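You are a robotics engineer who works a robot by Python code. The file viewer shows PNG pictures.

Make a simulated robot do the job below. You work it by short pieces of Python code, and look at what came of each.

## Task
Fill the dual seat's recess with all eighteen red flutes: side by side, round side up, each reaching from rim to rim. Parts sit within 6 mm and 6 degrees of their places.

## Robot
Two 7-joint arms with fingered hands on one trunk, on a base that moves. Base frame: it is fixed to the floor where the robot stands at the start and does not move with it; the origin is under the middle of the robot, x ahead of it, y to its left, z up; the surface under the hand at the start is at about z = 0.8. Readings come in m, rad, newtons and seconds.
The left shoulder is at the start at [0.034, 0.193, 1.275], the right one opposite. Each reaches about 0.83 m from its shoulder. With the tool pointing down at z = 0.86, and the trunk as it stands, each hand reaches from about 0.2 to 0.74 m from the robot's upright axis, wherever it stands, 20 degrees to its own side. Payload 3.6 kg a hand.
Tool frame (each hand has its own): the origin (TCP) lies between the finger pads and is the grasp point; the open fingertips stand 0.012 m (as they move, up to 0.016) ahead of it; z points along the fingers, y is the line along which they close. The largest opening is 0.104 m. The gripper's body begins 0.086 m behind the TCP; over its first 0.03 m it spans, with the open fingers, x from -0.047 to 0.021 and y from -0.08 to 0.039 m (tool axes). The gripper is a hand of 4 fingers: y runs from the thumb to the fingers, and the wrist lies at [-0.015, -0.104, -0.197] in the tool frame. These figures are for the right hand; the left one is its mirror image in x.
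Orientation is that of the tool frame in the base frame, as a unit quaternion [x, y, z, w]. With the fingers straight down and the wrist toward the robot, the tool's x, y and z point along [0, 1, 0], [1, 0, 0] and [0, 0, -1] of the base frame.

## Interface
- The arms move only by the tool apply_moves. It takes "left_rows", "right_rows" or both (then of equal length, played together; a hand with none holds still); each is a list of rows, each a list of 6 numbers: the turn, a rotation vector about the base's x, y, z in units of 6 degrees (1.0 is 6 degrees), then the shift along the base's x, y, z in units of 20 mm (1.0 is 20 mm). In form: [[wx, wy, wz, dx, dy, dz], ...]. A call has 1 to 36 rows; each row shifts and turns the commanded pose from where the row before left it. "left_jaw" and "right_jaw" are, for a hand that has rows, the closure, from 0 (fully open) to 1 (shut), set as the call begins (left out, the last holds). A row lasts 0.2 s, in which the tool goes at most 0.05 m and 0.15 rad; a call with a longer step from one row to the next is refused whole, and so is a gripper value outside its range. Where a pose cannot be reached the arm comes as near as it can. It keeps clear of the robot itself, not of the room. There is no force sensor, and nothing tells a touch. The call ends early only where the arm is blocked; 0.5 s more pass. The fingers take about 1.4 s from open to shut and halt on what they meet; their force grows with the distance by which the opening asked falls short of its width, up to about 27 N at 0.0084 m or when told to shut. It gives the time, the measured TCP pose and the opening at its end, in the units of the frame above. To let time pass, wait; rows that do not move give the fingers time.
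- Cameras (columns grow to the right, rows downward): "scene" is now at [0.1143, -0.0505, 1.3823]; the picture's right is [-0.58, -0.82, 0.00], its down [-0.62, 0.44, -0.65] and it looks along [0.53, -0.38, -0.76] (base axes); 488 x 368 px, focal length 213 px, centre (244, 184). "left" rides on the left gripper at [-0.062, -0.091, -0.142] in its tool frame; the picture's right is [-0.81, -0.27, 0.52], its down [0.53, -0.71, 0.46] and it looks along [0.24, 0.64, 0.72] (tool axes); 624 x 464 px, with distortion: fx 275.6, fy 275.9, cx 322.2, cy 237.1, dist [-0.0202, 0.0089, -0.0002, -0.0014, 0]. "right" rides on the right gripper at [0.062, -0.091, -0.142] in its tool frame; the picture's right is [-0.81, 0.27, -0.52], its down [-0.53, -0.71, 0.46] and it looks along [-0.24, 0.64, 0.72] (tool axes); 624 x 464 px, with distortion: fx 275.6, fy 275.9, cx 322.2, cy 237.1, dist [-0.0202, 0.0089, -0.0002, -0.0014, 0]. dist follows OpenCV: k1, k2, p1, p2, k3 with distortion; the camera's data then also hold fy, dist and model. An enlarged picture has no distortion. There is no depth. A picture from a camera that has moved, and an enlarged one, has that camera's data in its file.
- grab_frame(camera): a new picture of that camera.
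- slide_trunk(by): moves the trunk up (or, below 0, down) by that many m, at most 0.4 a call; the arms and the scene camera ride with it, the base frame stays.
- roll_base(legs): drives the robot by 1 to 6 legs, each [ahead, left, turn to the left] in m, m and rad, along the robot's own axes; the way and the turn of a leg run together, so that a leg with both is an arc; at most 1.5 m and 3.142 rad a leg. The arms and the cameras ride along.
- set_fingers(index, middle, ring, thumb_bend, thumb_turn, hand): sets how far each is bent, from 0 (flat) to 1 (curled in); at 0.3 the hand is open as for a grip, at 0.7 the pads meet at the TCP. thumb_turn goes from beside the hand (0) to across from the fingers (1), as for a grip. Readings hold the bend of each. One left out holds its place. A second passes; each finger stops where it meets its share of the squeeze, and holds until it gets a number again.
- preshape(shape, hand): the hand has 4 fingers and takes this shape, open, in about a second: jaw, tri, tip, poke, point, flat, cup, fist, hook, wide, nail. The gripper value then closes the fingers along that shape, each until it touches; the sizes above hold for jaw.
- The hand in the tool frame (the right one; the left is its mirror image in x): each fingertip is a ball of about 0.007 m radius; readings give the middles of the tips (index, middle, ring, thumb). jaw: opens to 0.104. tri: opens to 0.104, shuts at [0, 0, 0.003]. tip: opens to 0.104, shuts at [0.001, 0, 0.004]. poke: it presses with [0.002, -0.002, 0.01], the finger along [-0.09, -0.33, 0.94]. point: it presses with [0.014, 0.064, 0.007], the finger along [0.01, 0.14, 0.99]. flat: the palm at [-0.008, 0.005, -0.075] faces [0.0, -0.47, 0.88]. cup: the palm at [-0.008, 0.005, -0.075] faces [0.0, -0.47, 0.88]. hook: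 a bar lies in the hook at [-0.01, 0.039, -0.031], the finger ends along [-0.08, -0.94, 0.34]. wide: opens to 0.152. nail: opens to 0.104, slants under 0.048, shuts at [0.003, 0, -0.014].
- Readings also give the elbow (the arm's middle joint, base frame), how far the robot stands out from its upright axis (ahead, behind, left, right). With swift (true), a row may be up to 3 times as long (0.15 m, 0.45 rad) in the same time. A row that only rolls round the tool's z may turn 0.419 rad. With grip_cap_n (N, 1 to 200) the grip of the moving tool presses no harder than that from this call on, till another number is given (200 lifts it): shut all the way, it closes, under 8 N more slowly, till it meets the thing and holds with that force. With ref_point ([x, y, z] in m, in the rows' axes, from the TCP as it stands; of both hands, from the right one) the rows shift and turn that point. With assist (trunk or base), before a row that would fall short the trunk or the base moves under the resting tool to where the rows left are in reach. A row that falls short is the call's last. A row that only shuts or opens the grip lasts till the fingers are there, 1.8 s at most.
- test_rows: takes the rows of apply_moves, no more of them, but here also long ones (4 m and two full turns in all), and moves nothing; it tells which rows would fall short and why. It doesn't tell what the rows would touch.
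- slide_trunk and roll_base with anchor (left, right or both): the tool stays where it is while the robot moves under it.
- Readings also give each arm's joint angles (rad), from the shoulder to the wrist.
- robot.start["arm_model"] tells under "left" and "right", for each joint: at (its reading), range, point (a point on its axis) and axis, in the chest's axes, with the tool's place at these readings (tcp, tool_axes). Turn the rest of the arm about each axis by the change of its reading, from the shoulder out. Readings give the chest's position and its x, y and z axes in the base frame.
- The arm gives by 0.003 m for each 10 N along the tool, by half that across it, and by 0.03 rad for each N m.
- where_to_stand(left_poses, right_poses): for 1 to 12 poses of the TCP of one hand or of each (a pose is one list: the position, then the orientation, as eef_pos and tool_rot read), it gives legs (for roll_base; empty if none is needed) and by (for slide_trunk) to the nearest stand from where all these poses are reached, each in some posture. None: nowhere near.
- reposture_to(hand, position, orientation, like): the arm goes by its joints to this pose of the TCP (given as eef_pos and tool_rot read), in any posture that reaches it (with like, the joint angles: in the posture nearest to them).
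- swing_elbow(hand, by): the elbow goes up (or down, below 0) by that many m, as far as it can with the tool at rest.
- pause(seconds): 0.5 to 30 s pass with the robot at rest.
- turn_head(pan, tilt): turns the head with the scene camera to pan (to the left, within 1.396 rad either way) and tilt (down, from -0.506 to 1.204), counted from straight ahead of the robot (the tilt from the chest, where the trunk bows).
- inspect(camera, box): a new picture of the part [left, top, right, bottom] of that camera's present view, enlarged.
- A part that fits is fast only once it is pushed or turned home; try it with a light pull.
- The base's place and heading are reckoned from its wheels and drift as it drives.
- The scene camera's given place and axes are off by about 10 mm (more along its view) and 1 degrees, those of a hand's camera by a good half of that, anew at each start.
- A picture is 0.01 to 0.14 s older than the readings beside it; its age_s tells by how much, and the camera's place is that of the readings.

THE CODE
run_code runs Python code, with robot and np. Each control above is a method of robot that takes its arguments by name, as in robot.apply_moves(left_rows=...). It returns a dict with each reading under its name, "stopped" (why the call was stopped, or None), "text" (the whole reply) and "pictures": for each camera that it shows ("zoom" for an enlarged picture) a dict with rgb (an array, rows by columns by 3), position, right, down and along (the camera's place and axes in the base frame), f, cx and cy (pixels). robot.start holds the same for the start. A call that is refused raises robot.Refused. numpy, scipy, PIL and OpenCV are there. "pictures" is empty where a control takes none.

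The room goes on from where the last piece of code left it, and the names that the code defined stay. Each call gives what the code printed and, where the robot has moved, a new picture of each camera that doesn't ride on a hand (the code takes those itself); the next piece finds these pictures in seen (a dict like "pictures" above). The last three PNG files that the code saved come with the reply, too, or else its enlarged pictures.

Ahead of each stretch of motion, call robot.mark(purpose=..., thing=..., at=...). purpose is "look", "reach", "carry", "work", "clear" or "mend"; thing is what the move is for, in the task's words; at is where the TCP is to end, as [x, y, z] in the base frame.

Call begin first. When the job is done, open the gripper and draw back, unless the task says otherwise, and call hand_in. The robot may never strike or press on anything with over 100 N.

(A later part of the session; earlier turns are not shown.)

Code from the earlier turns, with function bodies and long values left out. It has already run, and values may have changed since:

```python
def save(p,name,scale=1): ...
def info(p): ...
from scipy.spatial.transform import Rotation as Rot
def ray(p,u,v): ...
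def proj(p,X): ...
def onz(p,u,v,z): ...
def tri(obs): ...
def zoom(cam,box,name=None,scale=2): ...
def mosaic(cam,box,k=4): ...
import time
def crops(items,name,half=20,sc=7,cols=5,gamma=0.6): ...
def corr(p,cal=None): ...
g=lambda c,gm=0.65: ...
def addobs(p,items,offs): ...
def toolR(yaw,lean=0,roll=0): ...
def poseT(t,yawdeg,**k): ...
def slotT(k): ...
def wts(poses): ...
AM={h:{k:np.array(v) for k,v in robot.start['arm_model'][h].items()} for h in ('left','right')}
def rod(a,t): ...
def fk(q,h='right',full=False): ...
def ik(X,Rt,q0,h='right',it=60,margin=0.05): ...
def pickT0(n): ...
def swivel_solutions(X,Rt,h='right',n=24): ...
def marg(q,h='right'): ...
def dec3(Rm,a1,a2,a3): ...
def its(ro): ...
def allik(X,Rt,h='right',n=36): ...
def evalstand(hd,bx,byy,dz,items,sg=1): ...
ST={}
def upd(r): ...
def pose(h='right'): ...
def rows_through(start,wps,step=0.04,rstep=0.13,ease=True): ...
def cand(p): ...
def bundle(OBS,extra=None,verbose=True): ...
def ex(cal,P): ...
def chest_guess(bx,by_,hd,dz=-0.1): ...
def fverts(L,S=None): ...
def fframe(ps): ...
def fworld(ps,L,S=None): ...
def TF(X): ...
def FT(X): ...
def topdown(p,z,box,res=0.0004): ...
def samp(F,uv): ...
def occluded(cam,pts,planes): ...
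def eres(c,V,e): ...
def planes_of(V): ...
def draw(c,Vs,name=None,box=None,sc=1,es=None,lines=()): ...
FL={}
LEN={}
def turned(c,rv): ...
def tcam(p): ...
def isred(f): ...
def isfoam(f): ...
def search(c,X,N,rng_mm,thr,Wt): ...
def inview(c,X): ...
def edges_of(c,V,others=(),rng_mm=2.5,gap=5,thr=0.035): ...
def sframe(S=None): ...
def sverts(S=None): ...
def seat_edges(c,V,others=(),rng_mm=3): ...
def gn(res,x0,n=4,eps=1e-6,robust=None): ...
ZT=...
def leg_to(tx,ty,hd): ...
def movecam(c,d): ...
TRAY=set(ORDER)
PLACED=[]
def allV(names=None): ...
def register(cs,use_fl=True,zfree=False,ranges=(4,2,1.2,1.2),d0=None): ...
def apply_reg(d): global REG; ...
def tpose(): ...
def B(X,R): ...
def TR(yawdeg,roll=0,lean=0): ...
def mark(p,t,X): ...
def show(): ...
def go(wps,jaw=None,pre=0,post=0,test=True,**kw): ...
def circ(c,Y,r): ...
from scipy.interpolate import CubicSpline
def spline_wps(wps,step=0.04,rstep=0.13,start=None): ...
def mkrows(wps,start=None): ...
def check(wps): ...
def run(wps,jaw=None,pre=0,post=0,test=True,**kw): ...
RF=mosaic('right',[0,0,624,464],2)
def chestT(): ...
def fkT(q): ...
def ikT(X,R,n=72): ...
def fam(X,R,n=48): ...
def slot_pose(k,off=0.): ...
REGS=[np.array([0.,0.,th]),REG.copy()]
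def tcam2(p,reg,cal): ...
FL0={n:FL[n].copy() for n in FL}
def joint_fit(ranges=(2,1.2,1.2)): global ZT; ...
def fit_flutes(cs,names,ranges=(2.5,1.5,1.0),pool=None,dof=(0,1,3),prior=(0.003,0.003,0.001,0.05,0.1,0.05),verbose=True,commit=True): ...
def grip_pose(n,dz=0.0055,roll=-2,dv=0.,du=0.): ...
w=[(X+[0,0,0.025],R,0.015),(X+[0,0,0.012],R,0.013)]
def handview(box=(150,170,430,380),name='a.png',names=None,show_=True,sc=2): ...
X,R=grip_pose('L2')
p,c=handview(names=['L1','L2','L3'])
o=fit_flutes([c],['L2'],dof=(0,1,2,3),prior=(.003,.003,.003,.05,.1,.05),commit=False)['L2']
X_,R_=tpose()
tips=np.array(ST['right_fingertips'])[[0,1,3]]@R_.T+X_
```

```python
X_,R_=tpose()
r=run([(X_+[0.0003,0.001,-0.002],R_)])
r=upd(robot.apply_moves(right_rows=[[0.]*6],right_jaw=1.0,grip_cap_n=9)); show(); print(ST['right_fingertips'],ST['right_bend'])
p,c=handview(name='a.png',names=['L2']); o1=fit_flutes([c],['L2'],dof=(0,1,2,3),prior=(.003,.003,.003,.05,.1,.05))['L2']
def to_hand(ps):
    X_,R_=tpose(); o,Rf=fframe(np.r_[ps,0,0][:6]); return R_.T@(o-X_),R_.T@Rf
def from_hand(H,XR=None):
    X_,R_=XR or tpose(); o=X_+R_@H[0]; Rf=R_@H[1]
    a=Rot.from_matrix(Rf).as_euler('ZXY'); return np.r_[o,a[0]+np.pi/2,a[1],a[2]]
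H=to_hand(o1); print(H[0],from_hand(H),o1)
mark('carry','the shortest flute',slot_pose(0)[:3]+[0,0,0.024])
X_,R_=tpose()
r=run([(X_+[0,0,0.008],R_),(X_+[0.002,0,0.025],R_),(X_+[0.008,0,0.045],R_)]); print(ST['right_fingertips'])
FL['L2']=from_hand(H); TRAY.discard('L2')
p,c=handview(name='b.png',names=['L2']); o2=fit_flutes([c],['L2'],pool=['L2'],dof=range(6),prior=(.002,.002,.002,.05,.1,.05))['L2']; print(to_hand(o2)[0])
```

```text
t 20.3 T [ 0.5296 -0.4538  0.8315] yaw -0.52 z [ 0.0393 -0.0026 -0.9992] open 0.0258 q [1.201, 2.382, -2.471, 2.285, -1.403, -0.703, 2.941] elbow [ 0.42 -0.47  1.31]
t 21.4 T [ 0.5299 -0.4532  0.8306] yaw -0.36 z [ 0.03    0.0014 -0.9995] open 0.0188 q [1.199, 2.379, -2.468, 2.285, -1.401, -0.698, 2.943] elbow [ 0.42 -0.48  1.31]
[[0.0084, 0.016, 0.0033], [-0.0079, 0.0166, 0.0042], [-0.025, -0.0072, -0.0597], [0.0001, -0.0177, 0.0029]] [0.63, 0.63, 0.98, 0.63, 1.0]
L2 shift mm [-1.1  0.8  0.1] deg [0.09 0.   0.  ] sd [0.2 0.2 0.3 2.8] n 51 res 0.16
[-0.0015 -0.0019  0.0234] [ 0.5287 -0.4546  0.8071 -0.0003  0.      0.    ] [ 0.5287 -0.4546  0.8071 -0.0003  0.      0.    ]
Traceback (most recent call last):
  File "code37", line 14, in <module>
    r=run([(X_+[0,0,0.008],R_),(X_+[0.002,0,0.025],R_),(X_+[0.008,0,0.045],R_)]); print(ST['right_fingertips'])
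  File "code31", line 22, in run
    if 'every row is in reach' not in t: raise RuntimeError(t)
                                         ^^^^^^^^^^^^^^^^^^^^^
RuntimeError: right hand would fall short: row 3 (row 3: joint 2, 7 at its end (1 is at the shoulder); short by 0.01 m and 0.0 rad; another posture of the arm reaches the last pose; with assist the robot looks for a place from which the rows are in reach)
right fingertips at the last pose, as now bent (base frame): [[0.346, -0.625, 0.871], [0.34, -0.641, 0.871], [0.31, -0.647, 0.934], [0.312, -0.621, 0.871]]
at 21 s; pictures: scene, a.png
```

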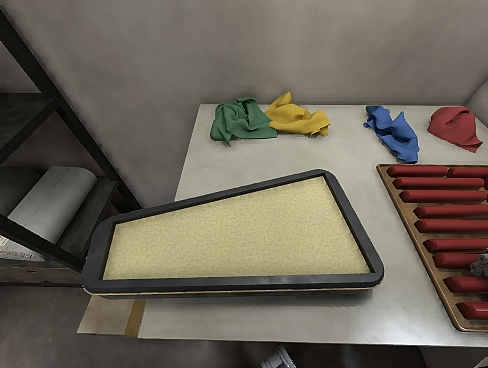

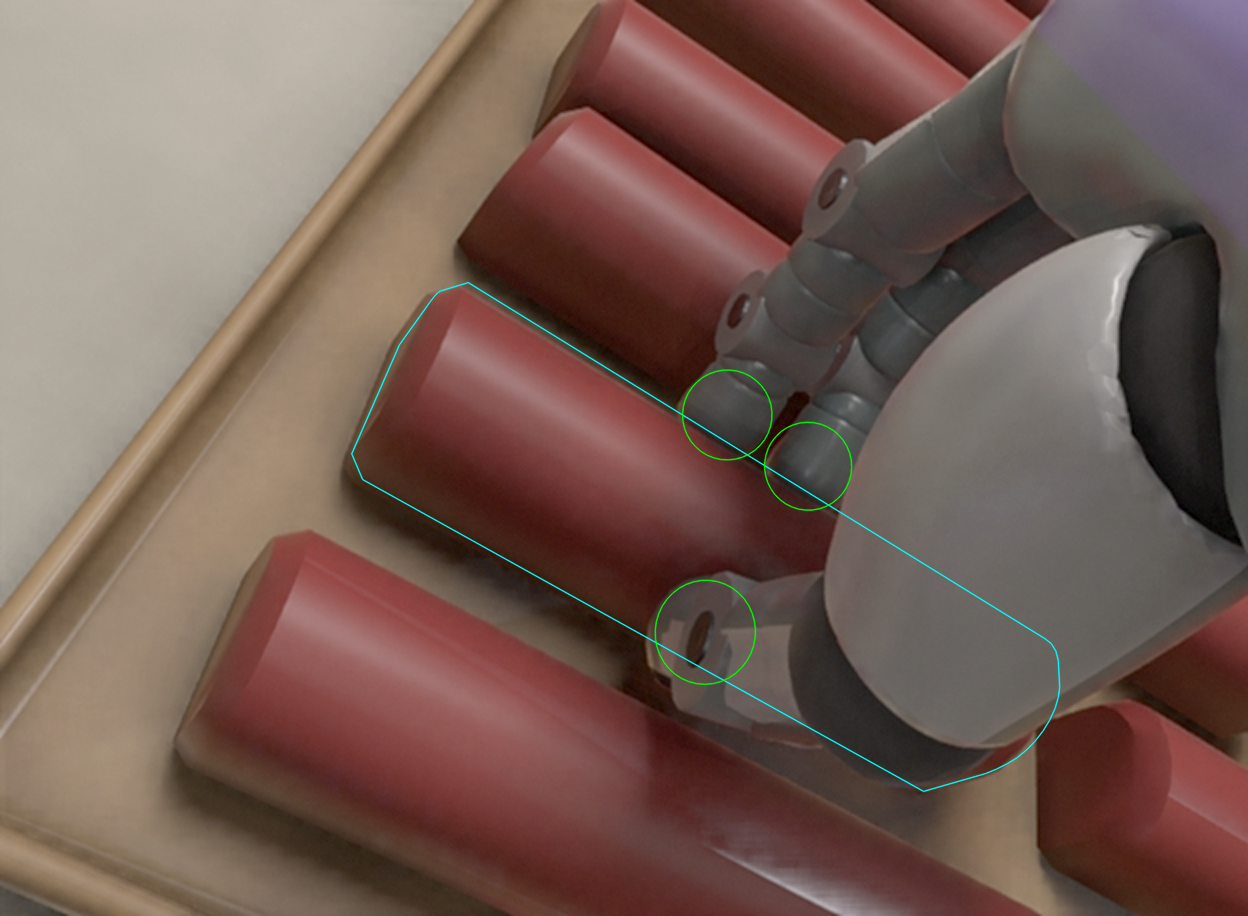

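```python
def simjoint(q0,q1,n=11,L=0.2,H=None):
    for s in np.linspace(0,1,n):
        q=np.array(q0)*(1-s)+np.array(q1)*s; X,R,pts=fkT(q)
        ends=[X+R@[a*L/2,0,0.024] for a in (1,-1)]
        print(round(s,2),X.round(3),'yaw',round(np.degrees(np.arctan2(R[1,0],R[0,0]))-90),'z',R[:,2].round(2),'lowest',round(min(e[2] for e in ends),3),'elbow',pts[3].round(2))
X_,R_=tpose()
w=[(X_+[0,0,0.008],R_),(X_+[0.003,0,0.022],R_),(X_+[0.012,0,0.036],R_),(X_+[0.035,0,0.05],R_)]; print(check(w))
sp=slot_pose(0,0.02); Xh=sp[:3]+[0,0,0.024+0.035]; Rh=TR(np.degrees(sp[3]),-2); fam(Xh,Rh,72)
simjoint([1.18,2.55,-2.3,2.3,-1.47,-0.52,2.95],[2.2,-0.25,-2.05,1.12,-1.1,1.8,0.15],L=0.115)
```

```text
every row is in reach
d 0.534
    [ 2.11 -0.2  -1.85  1.16  1.86 -1.99 -2.93] m 0.01 elbow [0.61 0.04 1.17]
    [ 2.15 -0.21 -1.91  1.16  1.93 -1.95 -2.95] m 0.06 elbow [0.61 0.05 1.18]
    [ 2.2  -0.23 -1.98  1.16  1.99 -1.9  -2.97] m 0.04 elbow [0.61 0.05 1.19]
    [ 2.24 -0.25 -2.04  1.16  2.06 -1.86 -2.99] m 0.01 elbow [0.6  0.05 1.2 ]
    [ 2.11 -0.2  -1.85  1.16 -1.28  1.99  0.21] m 0.01 elbow [0.61 0.04 1.17]
    [ 2.15 -0.21 -1.91  1.16 -1.21  1.95  0.19] m 0.06 elbow [0.61 0.05 1.18]
    [ 2.2  -0.23 -1.98  1.16 -1.15  1.9   0.17] m 0.11 elbow [0.61 0.05 1.19]
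    [ 2.24 -0.25 -2.04  1.16 -1.08  1.86  0.15] m 0.15 elbow [0.6  0.05 1.2 ]
    [ 2.28 -0.27 -2.11  1.16 -1.02  1.81  0.13] m 0.13 elbow [0.6  0.05 1.21]
    [ 2.32 -0.29 -2.17  1.16 -0.95  1.77  0.1 ] m 0.11 elbow [0.59 0.06 1.22]
    [ 2.36 -0.32 -2.23  1.16 -0.89  1.73  0.07] m 0.08 elbow [0.58 0.06 1.23]
    [ 2.4  -0.35 -2.29  1.16 -0.82  1.69  0.03] m 0.05 elbow [0.57 0.06 1.24]
    [ 2.43 -0.38 -2.35  1.16 -0.75  1.66 -0.  ] m 0.02 elbow [0.56 0.07 1.25]
0.0 [ 0.556 -0.474  0.868] yaw 4 z [ 0.06 -0.09 -0.99] lowest 0.839 elbow [ 0.39 -0.45  1.34]
0.1 [ 0.56  -0.438  0.785] yaw 27 z [-0.12 -0.13 -0.98] lowest 0.758 elbow [ 0.45 -0.49  1.28]
0.2 [ 0.576 -0.389  0.721] yaw 54 z [-0.17 -0.21 -0.96] lowest 0.697 elbow [ 0.51 -0.49  1.22]
0.3 [ 0.603 -0.328  0.676] yaw 82 z [-0.12 -0.28 -0.95] lowest 0.649 elbow [ 0.58 -0.47  1.16]
0.4 [ 0.637 -0.255  0.652] yaw -248 z [ 0.   -0.27 -0.96] lowest 0.624 elbow [ 0.64 -0.42  1.12]
0.5 [ 0.671 -0.169  0.65 ] yaw -219 z [ 0.13 -0.19 -0.97] lowest 0.623 elbow [ 0.68 -0.35  1.09]
0.6 [ 0.695 -0.074  0.67 ] yaw -190 z [ 0.2  -0.06 -0.98] lowest 0.645 elbow [ 0.72 -0.26  1.09]
0.7 [0.7   0.021 0.71 ] yaw -161 z [ 0.2   0.07 -0.98] lowest 0.686 elbow [ 0.72 -0.17  1.1 ]
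0.8 [0.682 0.108 0.765] yaw -133 z [ 0.13  0.15 -0.98] lowest 0.741 elbow [ 0.71 -0.08  1.13]
0.9 [0.639 0.177 0.829] yaw -107 z [ 0.05  0.13 -0.99] lowest 0.804 elbow [ 0.67 -0.01  1.16]
1.0 [0.574 0.221 0.892] yaw -82 z [-0.01  0.01 -1.  ] lowest 0.867 elbow [0.6  0.05 1.19]
at 21 s; pictures: scene
```

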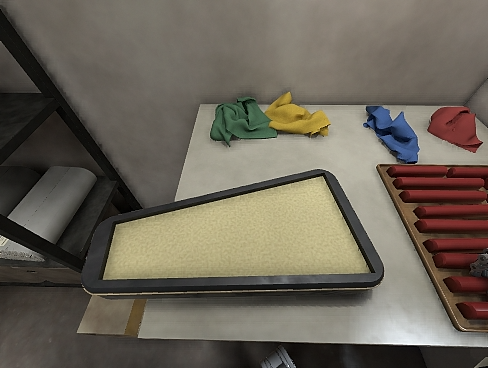

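```python
def emu(q0,wps,start=None,sub=4,lam=1e-3,wj=np.ones(7),mg=0.0):
    cp,cR=chestT(); q=np.array(q0,float); X,R=start or fkT(q)[:2]; out=[]; rg=AM['right']['range']; errs=[]
    for w in wps:
        rv=Rot.from_matrix(w[1]@R.T).as_rotvec(); d=np.array(w[0])-X
        for s in range(1,sub+1):
            Xt=cR.T@(X+d*s/sub-cp); Rt=cR.T@Rot.from_rotvec(rv*s/sub).as_matrix()@R
            for _ in range(6):
                x,Rc,pts,axs=fk(q,full=True); e=np.r_[Xt-x,0.3*Rot.from_matrix(Rt@Rc.T).as_rotvec()]
                if np.linalg.norm(e)<1e-4: break
                J=np.r_[np.cross(axs,x-pts).T,0.3*axs.T]*wj; free=np.ones(7,bool)
                for _2 in range(3):
                    Jf=J*free; dq=wj*(Jf.T@np.linalg.solve(Jf@Jf.T+lam*np.eye(6)*0.1,e))
                    bad=free&(((q<=rg[:,0]+mg+1e-6)&(dq<0))|((q>=rg[:,1]-mg-1e-6)&(dq>0)))
                    if not bad.any(): break
                    free&=~bad
                q=np.clip(q+dq*min(1,0.3/abs(dq).max()),rg[:,0]+mg,rg[:,1]-mg)
        X,R=np.array(w[0]),w[1]; out.append(q.copy()); errs.append(np.linalg.norm(e))
    return np.array(out),np.array(errs)
qa=[0.757,2.532,-1.086,2.409,1.215,0.089,0.752]; qb=[1.175,2.45,-1.339,2.485,1.082,-0.367,0.949]; qc=[1.18,2.559,-2.342,2.34,-1.477,-0.52,3.002]
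print(emu(qa,[fkT(np.array(qb))[:2]],sub=20)[0][-1],qb)
Xg,Rg=np.array([0.5308,-0.4571,0.8296]),TR(0,-2)
ww=spline_wps([([0.66,-0.41,0.90],TR(6,0)),(Xg+[0,0,0.035],Rg)],start=fkT(np.array(qb))[:2])
print(*emu(qb,ww),qc)
```

```text
[ 1.1725  2.4505 -1.3382  2.4849  1.0805 -0.365   0.9512] [1.175, 2.45, -1.339, 2.485, 1.082, -0.367, 0.949]
[[ 1.2073  2.4621 -1.4199  2.4618  1.0392 -0.3332  0.9404]
 [ 1.2843  2.4924 -1.5803  2.4173  0.9554 -0.2723  0.9233]
 [ 1.3812  2.5371 -1.7394  2.3788  0.8737 -0.2249  0.9031]
 [ 1.3503  2.5656 -1.88    2.3534  0.1209 -0.1298  1.6001]
 [ 1.248   2.5656 -2.0123  2.3397 -1.0945 -0.214   2.7783]
 [ 1.2033  2.5656 -2.1548  2.3329 -1.3782 -0.3541  3.002 ]
 [ 1.1963  2.5656 -2.3051  2.3395 -1.4583 -0.4787  3.002 ]
 [ 1.1973  2.5656 -2.3824  2.3404 -1.5012 -0.5384  3.002 ]] [0.0001 0.     0.     0.0006 0.     0.0004 0.0041 0.005 ] [1.18, 2.559, -2.342, 2.34, -1.477, -0.52, 3.002]
at 21 s; pictures: none, as the robot has not moved
```

```python
MR=AM['right']; KX=[np.array([[0,-a[2],a[1]],[a[2],0,-a[0]],[-a[1],a[0],0]]) for a in MR['axis']]; KK=[K@K for K in KX]
def fkB(Q,ch):
    cp,cR=ch; n=len(Q); R=np.broadcast_to(cR,(n,3,3)); t=np.broadcast_to(cp,(n,3)); pts=[];axs=[]
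    for i in range(7):
        p=MR['point'][i]; pts.append(R@p+t); axs.append(R@MR['axis'][i]); d=(Q[:,i]-MR['at'][i])[:,None,None]
        Ri=np.eye(3)+np.sin(d)*KX[i]+(1-np.cos(d))*KK[i]; t=np.einsum('nij,nj->ni',R,p-Ri@p)+t; R=R@Ri
    return R@MR['tcp']+t,R@MR['tool_axes'].T,np.stack(pts,1),np.stack(axs,1)
def sm(x): x=np.clip(x,0,1); return x*x*(3-2*x)
def hmap(Pn):
    o,d,n=sframe(); s=(Pn[...,:2]-o[:2])@d[:2]; v=np.abs((Pn[...,:2]-o[:2])@n[:2])
    out=np.maximum(np.maximum(-0.045-s,s-0.505),v-(0.056+0.128*s+0.03))
    top=0.8645+0.0155*sm((len(PLACED)*0.0261+0.02-s)/0.02+0.5)*(len(PLACED)>0)
    h=0.836+(top-0.836)*sm(1-out/0.05)
    h=h+0.03*sm((Pn[...,0]-0.84)/0.04)
    return h+(0.925-h)*sm((0.45-Pn[...,0])/0.03)*sm((-0.49-Pn[...,1])/0.03)
def plan(q0,Xt,Rt,qs,L=0.,N=22,init=None,wq=1.0,clear0=0.012,clear=0.035,nfev=40,verbose=True,cross=False):
    ch=chestT(); cp,cR=ch; q0=np.array(q0,float); rg=MR['range']; s=np.arange(1,N+1)/N
    Q0=q0+(np.array(qs)-q0)*s[:,None] if init is None else init
    tool=np.array([[L/2,0,0.026],[-L/2,0,0.026],[0,0,0.026]]) if L else np.array([[0,0.022,0.012],[0,-0.022,0.012],[0,0,0.012]])
    body=np.array([[0.062,-0.091,-0.142],[0,-0.05,-0.06],[-0.015,-0.104,-0.197],[-0.01,0.03,-0.07]]); brad=np.array([0.04,0.025,0.06,0.025])
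    cl=clear0+(clear-clear0)*np.minimum(1,np.minimum(s,1-s)*5)
    def res(x):
        Q=np.r_[q0[None],x.reshape(N,7)]; X,R,pts,axs=fkB(Q,ch); dQ=np.diff(Q,axis=0)
        Xm,Rm,pm,am=fkB((Q[1:]+Q[:-1])/2,ch); J=np.concatenate([np.cross(am,Xm[:,None]-pm),0.3*am],2)
        nv=np.stack([(-1)**i*np.linalg.det(np.delete(J,i,1)) for i in range(7)],1); nv/=np.sqrt((nv**2).sum(1,keepdims=True)+1e-10)
        dX=np.diff(X,axis=0); dR=np.diff(R,axis=0).reshape(N,9)
        T=X[1:,None]+np.einsum('nij,kj->nki',R[1:],tool); Bd=X[1:,None]+np.einsum('nij,kj->nki',R[1:],body)
        al=np.concatenate([T,Bd,pts[1:,3:4]],1); loc=(al-cp)@cR
        dist=np.sqrt((loc[...,0]/1.0)**2+(loc[...,1]/1.5)**2+np.maximum(0,loc[...,2]-0.2)**2)
        need=np.r_[[0.2]*3,[0.17]*4,0.17]
        mg=np.minimum(Q[1:]-rg[:,0],rg[:,1]-Q[1:])
        rows=[0.6*dQ,8*dX,1.2*dR,25*(nv*dQ).sum(1,keepdims=True),5*np.maximum(0,0.17-mg),
              60*np.maximum(0,hmap(T)+cl[:,None]-T[...,2]),60*np.maximum(0,hmap(Bd)+brad-Bd[...,2]),20*np.maximum(0,need-dist),30*np.maximum(0,-0.72-al[...,1]),
              0.5*R[1:,2,0:1],0.15*(R[1:,2,1:2]),3*np.maximum(0,0.45-Q[1:,3:4]),(0 if cross else 3)*np.maximum(0,0.3-np.abs(Q[1:,5:6])),
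              20*np.diff(np.r_[0.5*dX[:1],dX],axis=0),1.5*np.diff(np.r_[dQ[:1],dQ],axis=0)]
        return np.r_[np.concatenate(rows,1).ravel(),300*(X[-1]-Xt),40*(R[-1]-Rt).ravel(),wq*(Q[-1]-qs)]
    x=Q0.ravel().copy(); r0=res(x); m=(len(r0)-19)//N; lam=1.0
    for it_ in range(nfev):
        Jm=np.zeros((len(r0),7*N))
        for ph in range(3):
            for j in range(7):
                dx=np.zeros((N,7)); dx[ph::3,j]=1e-5; dr=(res(x+dx.ravel())-r0)/1e-5
                for k in range(ph,N,3):
                    Jm[k*m:min(k+3,N)*m,7*k+j]=dr[k*m:min(k+3,N)*m]
                    if k==N-1: Jm[N*m:,7*k+j]=dr[N*m:]
        A=Jm.T@Jm; b=Jm.T@r0
        for _ in range(10):
            xn=x-np.linalg.solve(A+lam*np.eye(len(x)),b); rn=res(xn)
            if rn@rn<r0@r0: break
            lam*=4
        else: break
        imp=r0@r0-rn@rn; x,r0=xn,rn; lam=max(lam/4,1e-3)
        if imp<1e-4*(r0@r0): break
    Q=x.reshape(N,7); X,R,pts,_=fkB(Q,ch)
    if verbose: print('cost',round(r0@r0,2),'iters',it_,'end err',np.round((X[-1]-Xt)*1000,1))
    return Q,X,R,r0@r0
def report(Q,L=0.,every=2):
    X,R,pts,_=fkB(np.array(Q),chestT())
    for i in list(range(0,len(Q)-1,every))+[len(Q)-1]:
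        T=np.array([X[i]+R[i]@[a*L/2,0,0.026 if L else 0.012] for a in (1,-1)])
        print(i,X[i].round(3),'yaw',round(np.degrees(np.arctan2(R[i,1,0],R[i,0,0]))-90),'z',R[i,:,2].round(2),'clr',round((T[:,2]-hmap(T)).min(),3),'q',np.round(Q[i],2),'el',pts[i,3].round(2))
X_,R_=tpose()
wl=[(X_+[0,0,0.008],R_),(X_+[0.003,0,0.022],R_),(X_+[0.012,0,0.036],R_),(X_+[0.035,0,0.05],R_)]
ql=emu(ST['right_joint angles'],wl)[0][-1]; print(ql)
t0=time.time(); Q,Xp,Rp,cst=plan(ql,Xh,Rh,[2.24,-0.25,-2.04,1.16,-1.08,1.86,0.15],L=0.115,N=30,cross=True,nfev=150); print(time.time()-t0); report(Q,0.115)
```

```text
[ 1.1321  2.5656 -2.2198  2.3683 -1.3754 -0.4723  3.002 ]
cost 12.77 iters 20 end err [-0.  -0.1 -0. ]
1.0804154872894287
0 [ 0.524 -0.486  0.888] yaw 10 z [-0.38 -0.23 -0.89] clr 0.018 q [ 0.68  2.5  -1.92  2.36 -1.12 -0.23  2.85] el [ 0.49 -0.4   1.39]
2 [ 0.44  -0.539  0.951] yaw 25 z [-0.82 -0.46 -0.34] clr 0.072 q [ 0.08  2.46 -1.59  2.29 -1.06  0.19  2.84] el [ 0.62 -0.33  1.37]
4 [ 0.391 -0.545  0.981] yaw 29 z [-0.87 -0.48 -0.1 ] clr 0.055 q [ 0.04  2.4  -1.59  2.27 -1.08  0.4   2.72] el [ 0.63 -0.34  1.35]
6 [ 0.371 -0.524  0.992] yaw 27 z [-0.9  -0.44 -0.07] clr 0.054 q [ 0.2   2.4  -1.66  2.26 -0.98  0.6   2.46] el [ 0.6  -0.36  1.37]
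8 [ 0.37  -0.487  0.99 ] yaw 26 z [-0.92 -0.34 -0.18] clr 0.033 q [ 0.45  2.42 -1.73  2.2  -0.79  0.87  2.11] el [ 0.55 -0.38  1.38]
10 [ 0.386 -0.442  0.961] yaw 50 z [-0.85 -0.16 -0.5 ] clr 0.069 q [ 0.83  2.41 -1.88  2.12 -0.6   1.12  1.6 ] el [ 0.48 -0.43  1.36]
12 [ 0.408 -0.392  0.932] yaw -265 z [-0.67  0.18 -0.72] clr 0.039 q [ 1.2   2.36 -2.06  2.01 -0.46  1.36  1.11] el [ 0.44 -0.48  1.31]
14 [ 0.434 -0.333  0.911] yaw -237 z [-0.61  0.45 -0.66] clr 0.035 q [ 1.48  2.14 -2.21  1.94 -0.39  1.56  0.78] el [ 0.47 -0.5   1.23]
16 [ 0.457 -0.257  0.902] yaw -217 z [-0.71  0.46 -0.53] clr 0.035 q [ 1.63  1.81 -2.24  1.97 -0.37  1.58  0.66] el [ 0.55 -0.48  1.17]
18 [ 0.477 -0.172  0.905] yaw -200 z [-0.78  0.32 -0.54] clr 0.041 q [ 1.74  1.48 -2.15  2.04 -0.37  1.5   0.74] el [ 0.63 -0.43  1.13]
20 [ 0.492 -0.088  0.917] yaw -182 z [-0.75  0.12 -0.64] clr 0.046 q [ 1.87  1.12 -2.04  2.02 -0.4   1.45  0.91] el [ 0.7  -0.33  1.12]
22 [ 0.506 -0.01   0.93 ] yaw -163 z [-0.6  -0.04 -0.8 ] clr 0.035 q [ 2.01  0.76 -1.95  1.91 -0.47  1.48  1.02] el [ 0.73 -0.22  1.14]
24 [0.521 0.06  0.93 ] yaw -142 z [-0.36 -0.08 -0.93] clr 0.032 q [ 2.11  0.43 -1.9   1.73 -0.62  1.58  0.99] el [ 0.72 -0.12  1.17]
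26 [0.54  0.124 0.921] yaw -118 z [-0.16 -0.04 -0.99] clr 0.024 q [ 2.16  0.15 -1.88  1.53 -0.82  1.71  0.79] el [ 0.68 -0.04  1.19]
28 [0.562 0.182 0.913] yaw -93 z [-0.04 -0.01 -1.  ] clr 0.02 q [ 2.18 -0.09 -1.91  1.31 -1.05  1.85  0.42] el [0.64 0.02 1.19]
29 [0.574 0.209 0.91 ] yaw -80 z [ 0.01 -0.03 -1.  ] clr 0.02 q [ 2.18 -0.22 -1.95  1.16 -1.17  1.92  0.18] el [0.61 0.05 1.19]
at 21 s; pictures: none, as the robot has not moved
```

```python
import inspect as _i
def plan(q0,Xt,Rt,qs,L=0.,N=22,init=None,wq=1.0,clear0=0.012,clear=0.035,nfev=80,verbose=False,cross=False):
    ch=chestT(); cp,cR=ch; q0=np.array(q0,float); rg=MR['range']; s=np.arange(1,N+1)/N
    Q0=q0+(np.array(qs)-q0)*s[:,None] if init is None else init
    tool=np.array([[L/2,0,0.026],[-L/2,0,0.026],[0,0,0.026]]) if L else np.array([[0,0.022,0.012],[0,-0.022,0.012],[0,0,0.012]])
    body=np.array([[0.062,-0.091,-0.142],[0,-0.05,-0.06],[-0.015,-0.104,-0.197],[-0.01,0.03,-0.07]]); brad=np.array([0.04,0.025,0.06,0.025])
    cl=clear0+(clear-clear0)*np.minimum(1,np.minimum(s,1-s)*5)
    def res(x):
        Q=np.r_[q0[None],x.reshape(N,7)]; X,R,pts,axs=fkB(Q,ch); dQ=np.diff(Q,axis=0)
        Xm,Rm,pm,am=fkB((Q[1:]+Q[:-1])/2,ch); J=np.concatenate([np.cross(am,Xm[:,None]-pm),0.3*am],2)
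        nv=np.stack([(-1)**i*np.linalg.det(np.delete(J,i,1)) for i in range(7)],1); nv/=np.sqrt((nv**2).sum(1,keepdims=True)+1e-10)
        dX=np.diff(X,axis=0); dR=np.diff(R,axis=0).reshape(N,9)
        T=X[1:,None]+np.einsum('nij,kj->nki',R[1:],tool); Bd=X[1:,None]+np.einsum('nij,kj->nki',R[1:],body)
        al=np.concatenate([T,Bd,pts[1:,3:4]],1); loc=(al-cp)@cR
        dist=np.sqrt((loc[...,0]/1.0)**2+(loc[...,1]/1.5)**2+np.maximum(0,loc[...,2]-0.2)**2)
        need=np.r_[[0.22]*3,[0.17]*4,0.17]
        mg=np.minimum(Q[1:]-rg[:,0],rg[:,1]-Q[1:]); k=(N/22)**.5
        rows=[0.6*k*dQ,10*k*dX,1.5*k*dR,25*k*(nv*dQ).sum(1,keepdims=True),4/k*np.maximum(0,0.17-mg),30*np.maximum(0,0.04-mg),
              60*np.maximum(0,hmap(T)+cl[:,None]-T[...,2]),60*np.maximum(0,hmap(Bd)+brad-Bd[...,2]),20*np.maximum(0,need-dist),30*np.maximum(0,-0.72-al[...,1]),
              1.2/k*R[1:,2,0:1],0.45/k*(R[1:,2,1:2]),3*np.maximum(0,0.85+R[1:,2,2:3]),3*np.maximum(0,0.45-Q[1:,3:4]),(0 if cross else 3)*np.maximum(0,0.3-np.abs(Q[1:,5:6])),
              20*np.diff(np.r_[0.5*dX[:1],dX],axis=0),1.5*np.diff(np.r_[dQ[:1],dQ],axis=0)]
        return np.r_[np.concatenate(rows,1).ravel(),300*(X[-1]-Xt),40*(R[-1]-Rt).ravel(),wq*(Q[-1]-qs)]
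    x=Q0.ravel().copy(); r0=res(x); m=(len(r0)-19)//N; lam=30.0
    for it_ in range(nfev):
        Jm=np.zeros((len(r0),7*N))
        for ph in range(3):
            for j in range(7):
                dx=np.zeros((N,7)); dx[ph::3,j]=1e-5; dr=(res(x+dx.ravel())-r0)/1e-5
                for k in range(ph,N,3):
                    Jm[k*m:min(k+3,N)*m,7*k+j]=dr[k*m:min(k+3,N)*m]
                    if k==N-1: Jm[N*m:,7*k+j]=dr[N*m:]
        A=Jm.T@Jm; b=Jm.T@r0
        for _ in range(10):
            xn=x-np.linalg.solve(A+lam*np.eye(len(x)),b); rn=res(xn)
            if rn@rn<r0@r0: break
            lam*=4
        else: break
        imp=r0@r0-rn@rn; x,r0=xn,rn; lam=max(lam/3,1e-3)
        if imp<3e-5*(r0@r0): break
    Q=x.reshape(N,7); X,R,pts,_=fkB(Q,ch)
    if verbose: print('cost',round(r0@r0,2),'iters',it_,'end err',np.round((X[-1]-Xt)*1000,1))
    return Q,X,R,r0@r0
def inits(q0,Xt,Rt,qs,N,ntry=4,seed=0):
    """joint guesses through IK postures at poses on an arc round the shoulder"""
    X0,R0_,_=fkT(np.array(q0)); rng=np.random.default_rng(seed); out=[]
    y0=np.degrees(np.arctan2(R0_[1,0],R0_[0,0]))-90; y1=np.degrees(np.arctan2(Rt[1,0],Rt[0,0]))-90; dy=(y1-y0+180)%360-180
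    for dyy in (dy,dy-np.sign(dy)*360):
        if abs(dyy)>300: continue
        for t in range(ntry):
            qq=[np.array(q0,float)]; bul=rng.uniform(0.68,0.80); ro=rng.uniform(0,35)
            for s in (0.25,0.5,0.75):
                X=X0*(1-s)+Xt*s; X[0]+=max(0,bul-X[0])*(1 if s==0.5 else .7); X[2]=0.93
                sol,_=ikT(X,TR(y0+dyy*s,ro),24); ref=qq[-1]+(np.array(qs)-qq[-1])*0.25/(1.25-s)
                qq.append(min([a for a,_ in sol],key=lambda a:np.linalg.norm(a-ref)) if sol else ref)
            qq.append(np.array(qs,float)); qq=np.array(qq)
            out.append(np.stack([np.interp(np.arange(1,N+1)/N,np.linspace(0,1,5),qq[:,j]) for j in range(7)],1))
    return out
t0=time.time(); best=[]
for qs in ([2.24,-0.25,-2.04,1.16,-1.08,1.86,0.15],):
    for ini in inits(ql,Xh,Rh,qs,30):
        best.append(plan(ql,Xh,Rh,qs,L=0.115,N=30,cross=True,init=ini,verbose=True))
best.sort(key=lambda a:a[3]); print(time.time()-t0); Q,Xp,Rp,_=best[0]; report(Q,0.115)
```

```text
cost 9.95 iters 50 end err [ 0.  -0.1 -0. ]
cost 9.75 iters 23 end err [ 0.  -0.1 -0. ]
cost 12.64 iters 46 end err [ 0. -0. -0.]
cost 12.64 iters 38 end err [ 0. -0. -0.]
cost 9.75 iters 66 end err [ 0.  -0.1 -0. ]
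cost 9.88 iters 24 end err [ 0.  -0.1 -0. ]
cost 9.85 iters 28 end err [ 0.  -0.1 -0. ]
cost 9.75 iters 30 end err [ 0.  -0.1 -0. ]
15.84795093536377
0 [ 0.598 -0.432  0.879] yaw 6 z [ 0.   -0.05 -1.  ] clr 0.014 q [ 1.03  2.5  -2.05  2.39 -1.21 -0.44  2.87] el [ 0.43 -0.44  1.36]
2 [ 0.652 -0.389  0.887] yaw 19 z [-0.06 -0.06 -1.  ] clr 0.023 q [ 0.92  2.44 -1.71  2.37 -1.13 -0.25  2.85] el [ 0.47 -0.44  1.36]
4 [ 0.682 -0.344  0.904] yaw 32 z [-0.05 -0.04 -1.  ] clr 0.038 q [ 1.17  2.42 -1.58  2.35 -1.24  0.09  2.84] el [ 0.44 -0.46  1.33]
6 [ 0.689 -0.298  0.923] yaw 45 z [ 0.01  0.05 -1.  ] clr 0.034 q [ 1.54  2.4  -1.62  2.35 -1.11  0.37  2.54] el [ 0.4  -0.49  1.27]
8 [ 0.685 -0.251  0.927] yaw 62 z [ 0.06  0.18 -0.98] clr 0.039 q [ 1.83  2.34 -1.74  2.32 -0.96  0.58  2.18] el [ 0.4  -0.51  1.21]
10 [ 0.677 -0.204  0.925] yaw 81 z [ 0.03  0.3  -0.95] clr 0.035 q [ 2.04  2.22 -1.87  2.25 -0.82  0.76  1.88] el [ 0.43 -0.51  1.16]
12 [ 0.669 -0.156  0.924] yaw -259 z [-0.07  0.37 -0.93] clr 0.035 q [ 2.15  2.   -1.97  2.16 -0.71  0.92  1.67] el [ 0.5  -0.5   1.14]
14 [ 0.661 -0.11   0.925] yaw -238 z [-0.18  0.34 -0.93] clr 0.035 q [ 2.2   1.71 -2.02  2.06 -0.64  1.05  1.52] el [ 0.59 -0.46  1.15]
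16 [ 0.652 -0.064  0.927] yaw -217 z [-0.23  0.23 -0.94] clr 0.035 q [ 2.21  1.39 -2.01  1.97 -0.63  1.17  1.42] el [ 0.66 -0.4   1.16]
18 [ 0.642 -0.019  0.928] yaw -195 z [-0.22  0.12 -0.97] clr 0.035 q [ 2.21  1.08 -1.99  1.87 -0.65  1.29  1.34] el [ 0.71 -0.32  1.18]
20 [0.631 0.025 0.928] yaw -174 z [-0.17  0.04 -0.99] clr 0.035 q [ 2.21  0.8  -1.96  1.76 -0.7   1.42  1.24] el [ 0.73 -0.23  1.19]
22 [0.618 0.068 0.928] yaw -154 z [-0.1 -0.  -1. ] clr 0.035 q [ 2.21  0.54 -1.93  1.65 -0.77  1.55  1.1 ] el [ 0.73 -0.15  1.2 ]
24 [0.606 0.109 0.924] yaw -133 z [-0.04 -0.01 -1.  ] clr 0.032 q [ 2.2   0.3  -1.91  1.53 -0.86  1.67  0.9 ] el [ 0.71 -0.08  1.2 ]
26 [0.593 0.15  0.918] yaw -112 z [-0.01  0.01 -1.  ] clr 0.026 q [ 2.19  0.09 -1.91  1.4  -0.98  1.78  0.66] el [ 0.67 -0.02  1.19]
28 [0.58  0.19  0.912] yaw -91 z [-0. -0. -1.] clr 0.021 q [ 2.18 -0.11 -1.92  1.26 -1.11  1.87  0.36] el [0.63 0.03 1.19]
29 [0.574 0.209 0.91 ] yaw -80 z [ 0.01 -0.03 -1.  ] clr 0.02 q [ 2.17 -0.22 -1.95  1.16 -1.18  1.92  0.19] el [0.61 0.05 1.19]
at 21 s; pictures: none, as the robot has not moved
```

```python
def to_wps(q0,Q,step=0.045,rstep=0.146,Xend=None):
    QQ=np.r_[np.array(q0)[None],Q]; cs=CubicSpline(np.arange(len(QQ)),QQ); t=np.linspace(0,len(Q),600); Qd=cs(t); X,R,_,_=fkB(Qd,chestT())
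    Rr=Rot.from_matrix(R); dl=np.maximum.reduce([np.linalg.norm(np.diff(X,axis=0),axis=1)/step,(Rr[1:]*Rr[:-1].inv()).magnitude()/rstep,np.abs(np.diff(Qd,axis=0)).max(1)/0.3])
    cum=np.r_[0,np.cumsum(dl)]; n=int(np.ceil(cum[-1]-0.2)); fr=np.r_[0.6,np.ones(n-1),0.6] if n>=2 else np.ones(1)
    Qr=cs(np.interp(np.cumsum(fr)/fr.sum()*cum[-1],cum,t)); X,R,_,_=fkB(Qr,chestT())
    return [(a,b,0.0499) for a,b in zip(X,R)],Qr
r=run(wl); print(ST['right_fingertips'])
FL['L2']=from_hand(H); TRAY.discard('L2')
p,c=handview(name='a.png',names=['L2']); o2=fit_flutes([c],['L2'],pool=['L2'],dof=range(6),prior=(.002,.002,.002,.05,.1,.05))['L2']; H=to_hand(o2); print(H[0])
```

```text
t 22.8 T [ 0.5569 -0.4513  0.8738] yaw -0.21 z [ 0.0338 -0.0108 -0.9994] open 0.0001 q [1.152, 2.56, -2.26, 2.356, -1.415, -0.489, 3.009] elbow [ 0.39 -0.45  1.35]
[[0.0085, 0.0046, 0.0049], [-0.0087, 0.0064, 0.004], [-0.0256, -0.0075, -0.0547], [-0.0004, -0.0071, 0.003]]
L2 shift mm [-2.2  1.   0.9] deg [-0.13 -4.49  0.28] sd [ 0.5  0.3  1.  17.4 67.6 29.8] n 23 res 0.48
[-0.0005 -0.0041  0.0225]
at 23 s; pictures: scene, a.png
```

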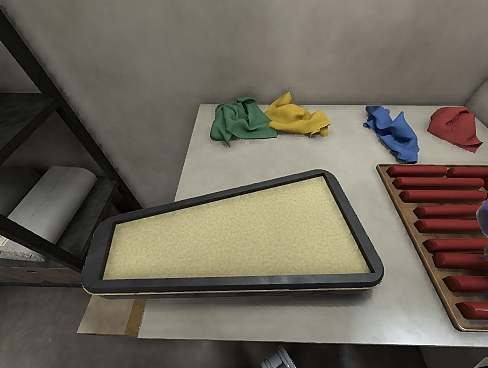

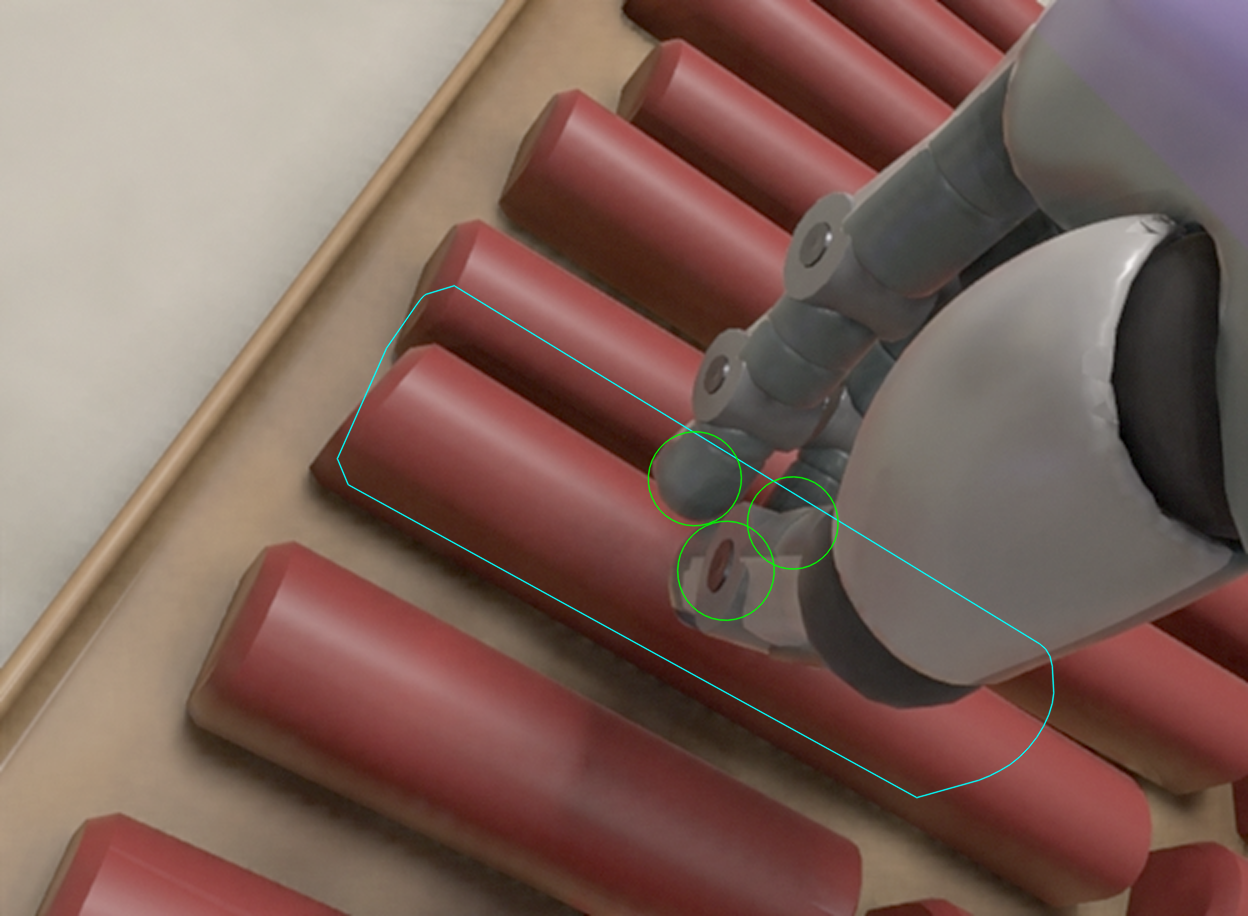

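```python
FL['L2']=o1[:4].copy(); TRAY.add('L2'); FL['L1'][0]-=0.003
RG=mosaic('right',[100,155,420,464],3); cG=tcam(RG)
fit_flutes([cG],['L1','L2','L3','L4','L5','R2'],ranges=(5,3,1.5,1))
draw(cG,list(allV().values()),'a.png',sc=1.3);
```

```text
L1 shift mm [-0.4  1.1  0. ] deg [0.65 0.   0.  ] sd [0.  0.1 0.9] n 96 res 0.17
L2 shift mm [1.2 0.3 0. ] deg [0.08 0.   0.  ] sd [0.  0.1 1.2] n 91 res 0.45
L3 shift mm [1.4 0.7 0. ] deg [-0.76  0.    0.  ] sd [0.  0.1 0.7] n 98 res 0.26
L4 shift mm [-1.4 -0.3  0. ] deg [-0.06  0.    0.  ] sd [0.1 0.2 1.5] n 22 res 0.21
L5 shift mm [-1.2 -0.   0. ] deg [0.31 0.   0.  ] sd [0.3 0.1 5.6] n 33 res 0.25
R2 shift mm [-1.3  0.4  0. ] deg [0.25 0.   0.  ] sd [0.3 0.1 2.9] n 43 res 0.3
at 23 s; pictures: a.png
```

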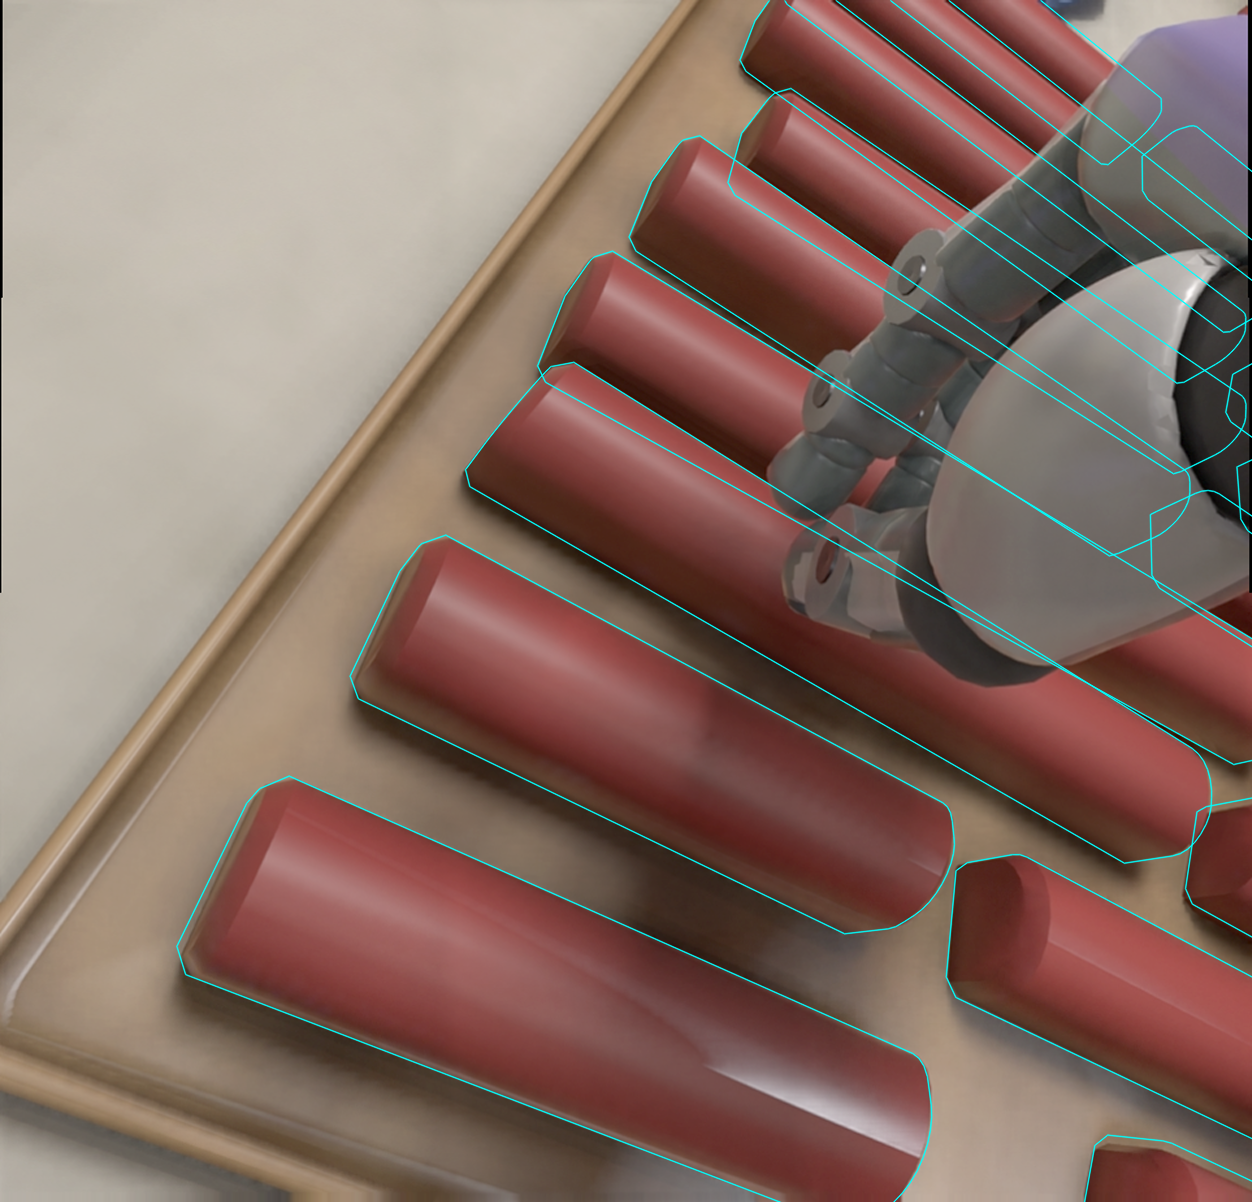

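```python
def grip_pose(n,dz=-0.002,roll=-1,dv=0.,du=0.):
    """dz: height of the tip middles over the centre of the round top"""
    ps=FL[n]; yaw=np.degrees(ps[3]); yaw=(yaw+90)%180-90
    R=TR(yaw,roll); X=np.array([ps[0],ps[1],ZT+0.0154+dz])-R@[du,dv-0.0007,0.003]
    return X,R
JAW=lambda w:1-w/0.104
X,R=grip_pose('L2'); X_,R_=tpose()
mark('mend','the shortest flute',X)
w=[(X_+[-0.008,0,-0.004],R),(X+[0.009,0,0.04],R),(X+[0.003,0,0.031],R),(X+[0,0,0.022],R)]
r=run(w,jaw=JAW(0.027)); print(ST['right_fingertips'])
p,c=handview(show_=False); fit_flutes([c],['L2'])
X,R=grip_pose('L2'); print(X)
r=run([(X+[0,0,0.014],R),(X+[0,0,0.008],R),(X+[0,0,0.004],R),(X,R)])
print(ST['right_fingertips'])
p,c=handview(names=['L1','L2','L3'])
def tips_rel(c,n):
    o=fit_flutes([c],[n],dof=(0,1,2,3),prior=(.003,.003,.003,.05,.1,.05),commit=False)[n]
    X_,R_=tpose(); tips=np.array(ST['right_fingertips'])[[0,1,3]]@R_.T+X_; o_,Rf=fframe(o); print('tips (along, across, over the round centre) mm',np.round(((tips-o_)@Rf-[0,0,0.0154])*1000,1).tolist()); return o
tips_rel(c,'L2')
```

```text
t 24.1 T [ 0.5316 -0.4555  0.8458] yaw -0.26 z [ 0.0172  0.0004 -0.9999] open 0.0255 q [1.208, 2.485, -2.407, 2.306, -1.454, -0.571, 2.981] elbow [ 0.4  -0.47  1.33]
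[[0.0088, 0.0204, 0.0032], [-0.0088, 0.0214, 0.0037], [-0.0256, -0.0075, -0.0547], [-0.0002, -0.0221, 0.0028]]
L2 shift mm [0.6 1.1 0. ] deg [0.25 0.   0.  ] sd [0.1 0.1 2.8] n 48 res 0.17
[ 0.5312 -0.4532  0.8235]
t 25.4 T [ 0.5319 -0.4539  0.8211] yaw 0.56 z [ 0.02    0.0011 -0.9998] open 0.0259 q [1.223, 2.365, -2.473, 2.269, -1.391, -0.679, 2.922] elbow [ 0.42 -0.48  1.31]
[[0.0088, 0.0204, 0.0032], [-0.0082, 0.0207, 0.0039], [-0.0256, -0.0075, -0.0547], [-0.0002, -0.0221, 0.0028]]
L2 shift mm [-0.4 -1.7  0.1] deg [-1.08  0.    0.  ] sd [0.1 0.2 0.3 3.1] n 54 res 0.27
tips (along, across, over the round centre) mm [[-10.3, 22.0, -4.3], [6.7, 22.7, -5.0], [-0.3, -20.3, -4.8]]
at 25 s; pictures: scene, a.png
```

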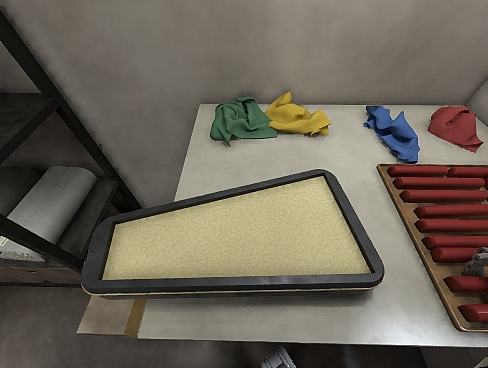

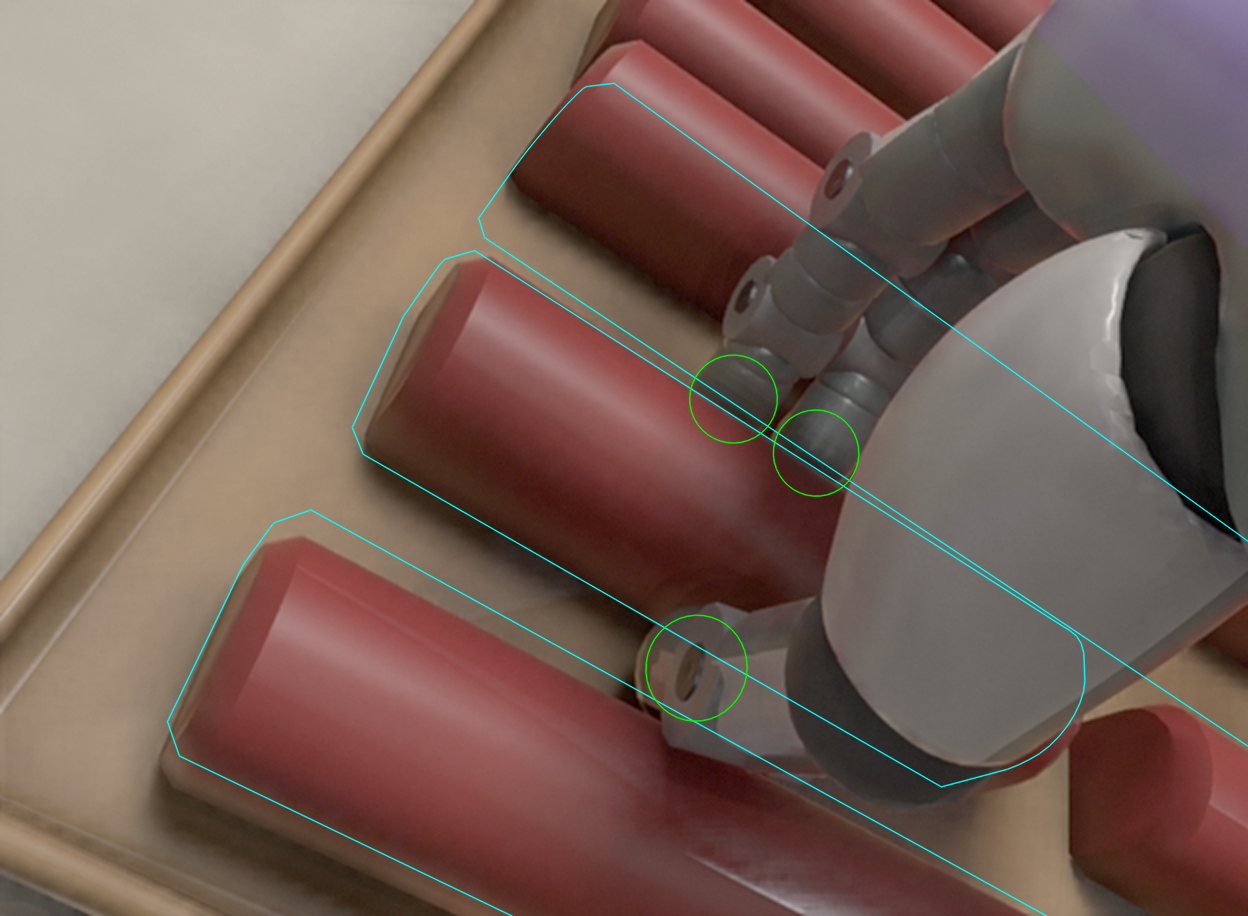

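```python
r=upd(robot.apply_moves(right_rows=[[0.]*6],right_jaw=1.0,grip_cap_n=10)); show(); print(ST['right_fingertips'],ST['right_bend'])
p,c=handview(show_=False); o1=tips_rel(c,'L2'); H=to_hand(o1); print(H[0])
FL['L3'][0]+=0.008; FL['L1'][0]-=0.0035; FL['L2']=o1[:4].copy(); fit_flutes([c],['L1','L3'],ranges=(4,2,1))
mark('carry','the shortest flute',slot_pose(0)[:3]+[0,0,0.018])
X_,R_=tpose()
wl=[(X_+[0,0,0.008],R_),(X_+[0.001,0,0.022],R_),(X_+[0.008,0,0.038],R_),(X_+[0.028,0,0.052],R_)]
r=run(wl); print(ST['right_fingertips'])
FL['L2']=from_hand(H); TRAY.discard('L2')
p,c=handview(name='a.png',names=['L2']); o2=fit_flutes([c],['L2'],pool=['L2'],dof=range(6),prior=(.002,.002,.002,.05,.1,.05))['L2']; H=to_hand(o2); print(H[0])
```

```text
t 26.6 T [ 0.5302 -0.4535  0.8228] yaw 0.47 z [ 0.0189 -0.0006 -0.9998] open 0.0184 q [1.218, 2.367, -2.466, 2.269, -1.393, -0.672, 2.927] elbow [ 0.43 -0.48  1.31]
[[0.0087, 0.0149, 0.0045], [-0.0085, 0.0165, 0.004], [-0.0257, -0.0066, -0.0601], [-0.0004, -0.0195, 0.0026]] [0.63, 0.63, 0.98, 0.62, 1.0]
L2 shift mm [-1.9 -2.2  0.2] deg [2.2 0.  0. ] sd [0.2 0.2 0.3 2.8] n 52 res 0.25
tips (along, across, over the round centre) mm [[-10.0, 16.9, -4.1], [7.3, 17.9, -3.6], [-2.1, -17.9, -2.8]]
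[-0.0018 -0.0018  0.0155]
L1 shift mm [ 0.8 -0.7  0. ] deg [1.17 0.   0.  ] sd [0.1 0.2 1.8] n 44 res 0.16
L3 shift mm [ 3.4 -0.5  0. ] deg [-0.24  0.    0.  ] sd [0.4 0.1 4.8] n 35 res 0.25
t 28.0 T [ 0.558  -0.4514  0.8721] yaw 0.46 z [ 0.0144 -0.0144 -0.9998] open 0.0181 q [1.145, 2.553, -2.244, 2.354, -1.41, -0.468, 3.005] elbow [ 0.39 -0.45  1.35]
[[0.0086, 0.0148, 0.0039], [-0.0085, 0.0165, 0.004], [-0.0245, -0.0052, -0.0644], [-0.0004, -0.0195, 0.0026]]
L2 shift mm [-0.4 -1.  -0.2] deg [-1.36 -1.92 -1.92] sd [ 0.2  0.1  0.4  8.3 22.5 12.2] n 63 res 0.15
[-0.0028 -0.0022  0.0157]
at 28 s; pictures: scene, a.png
```

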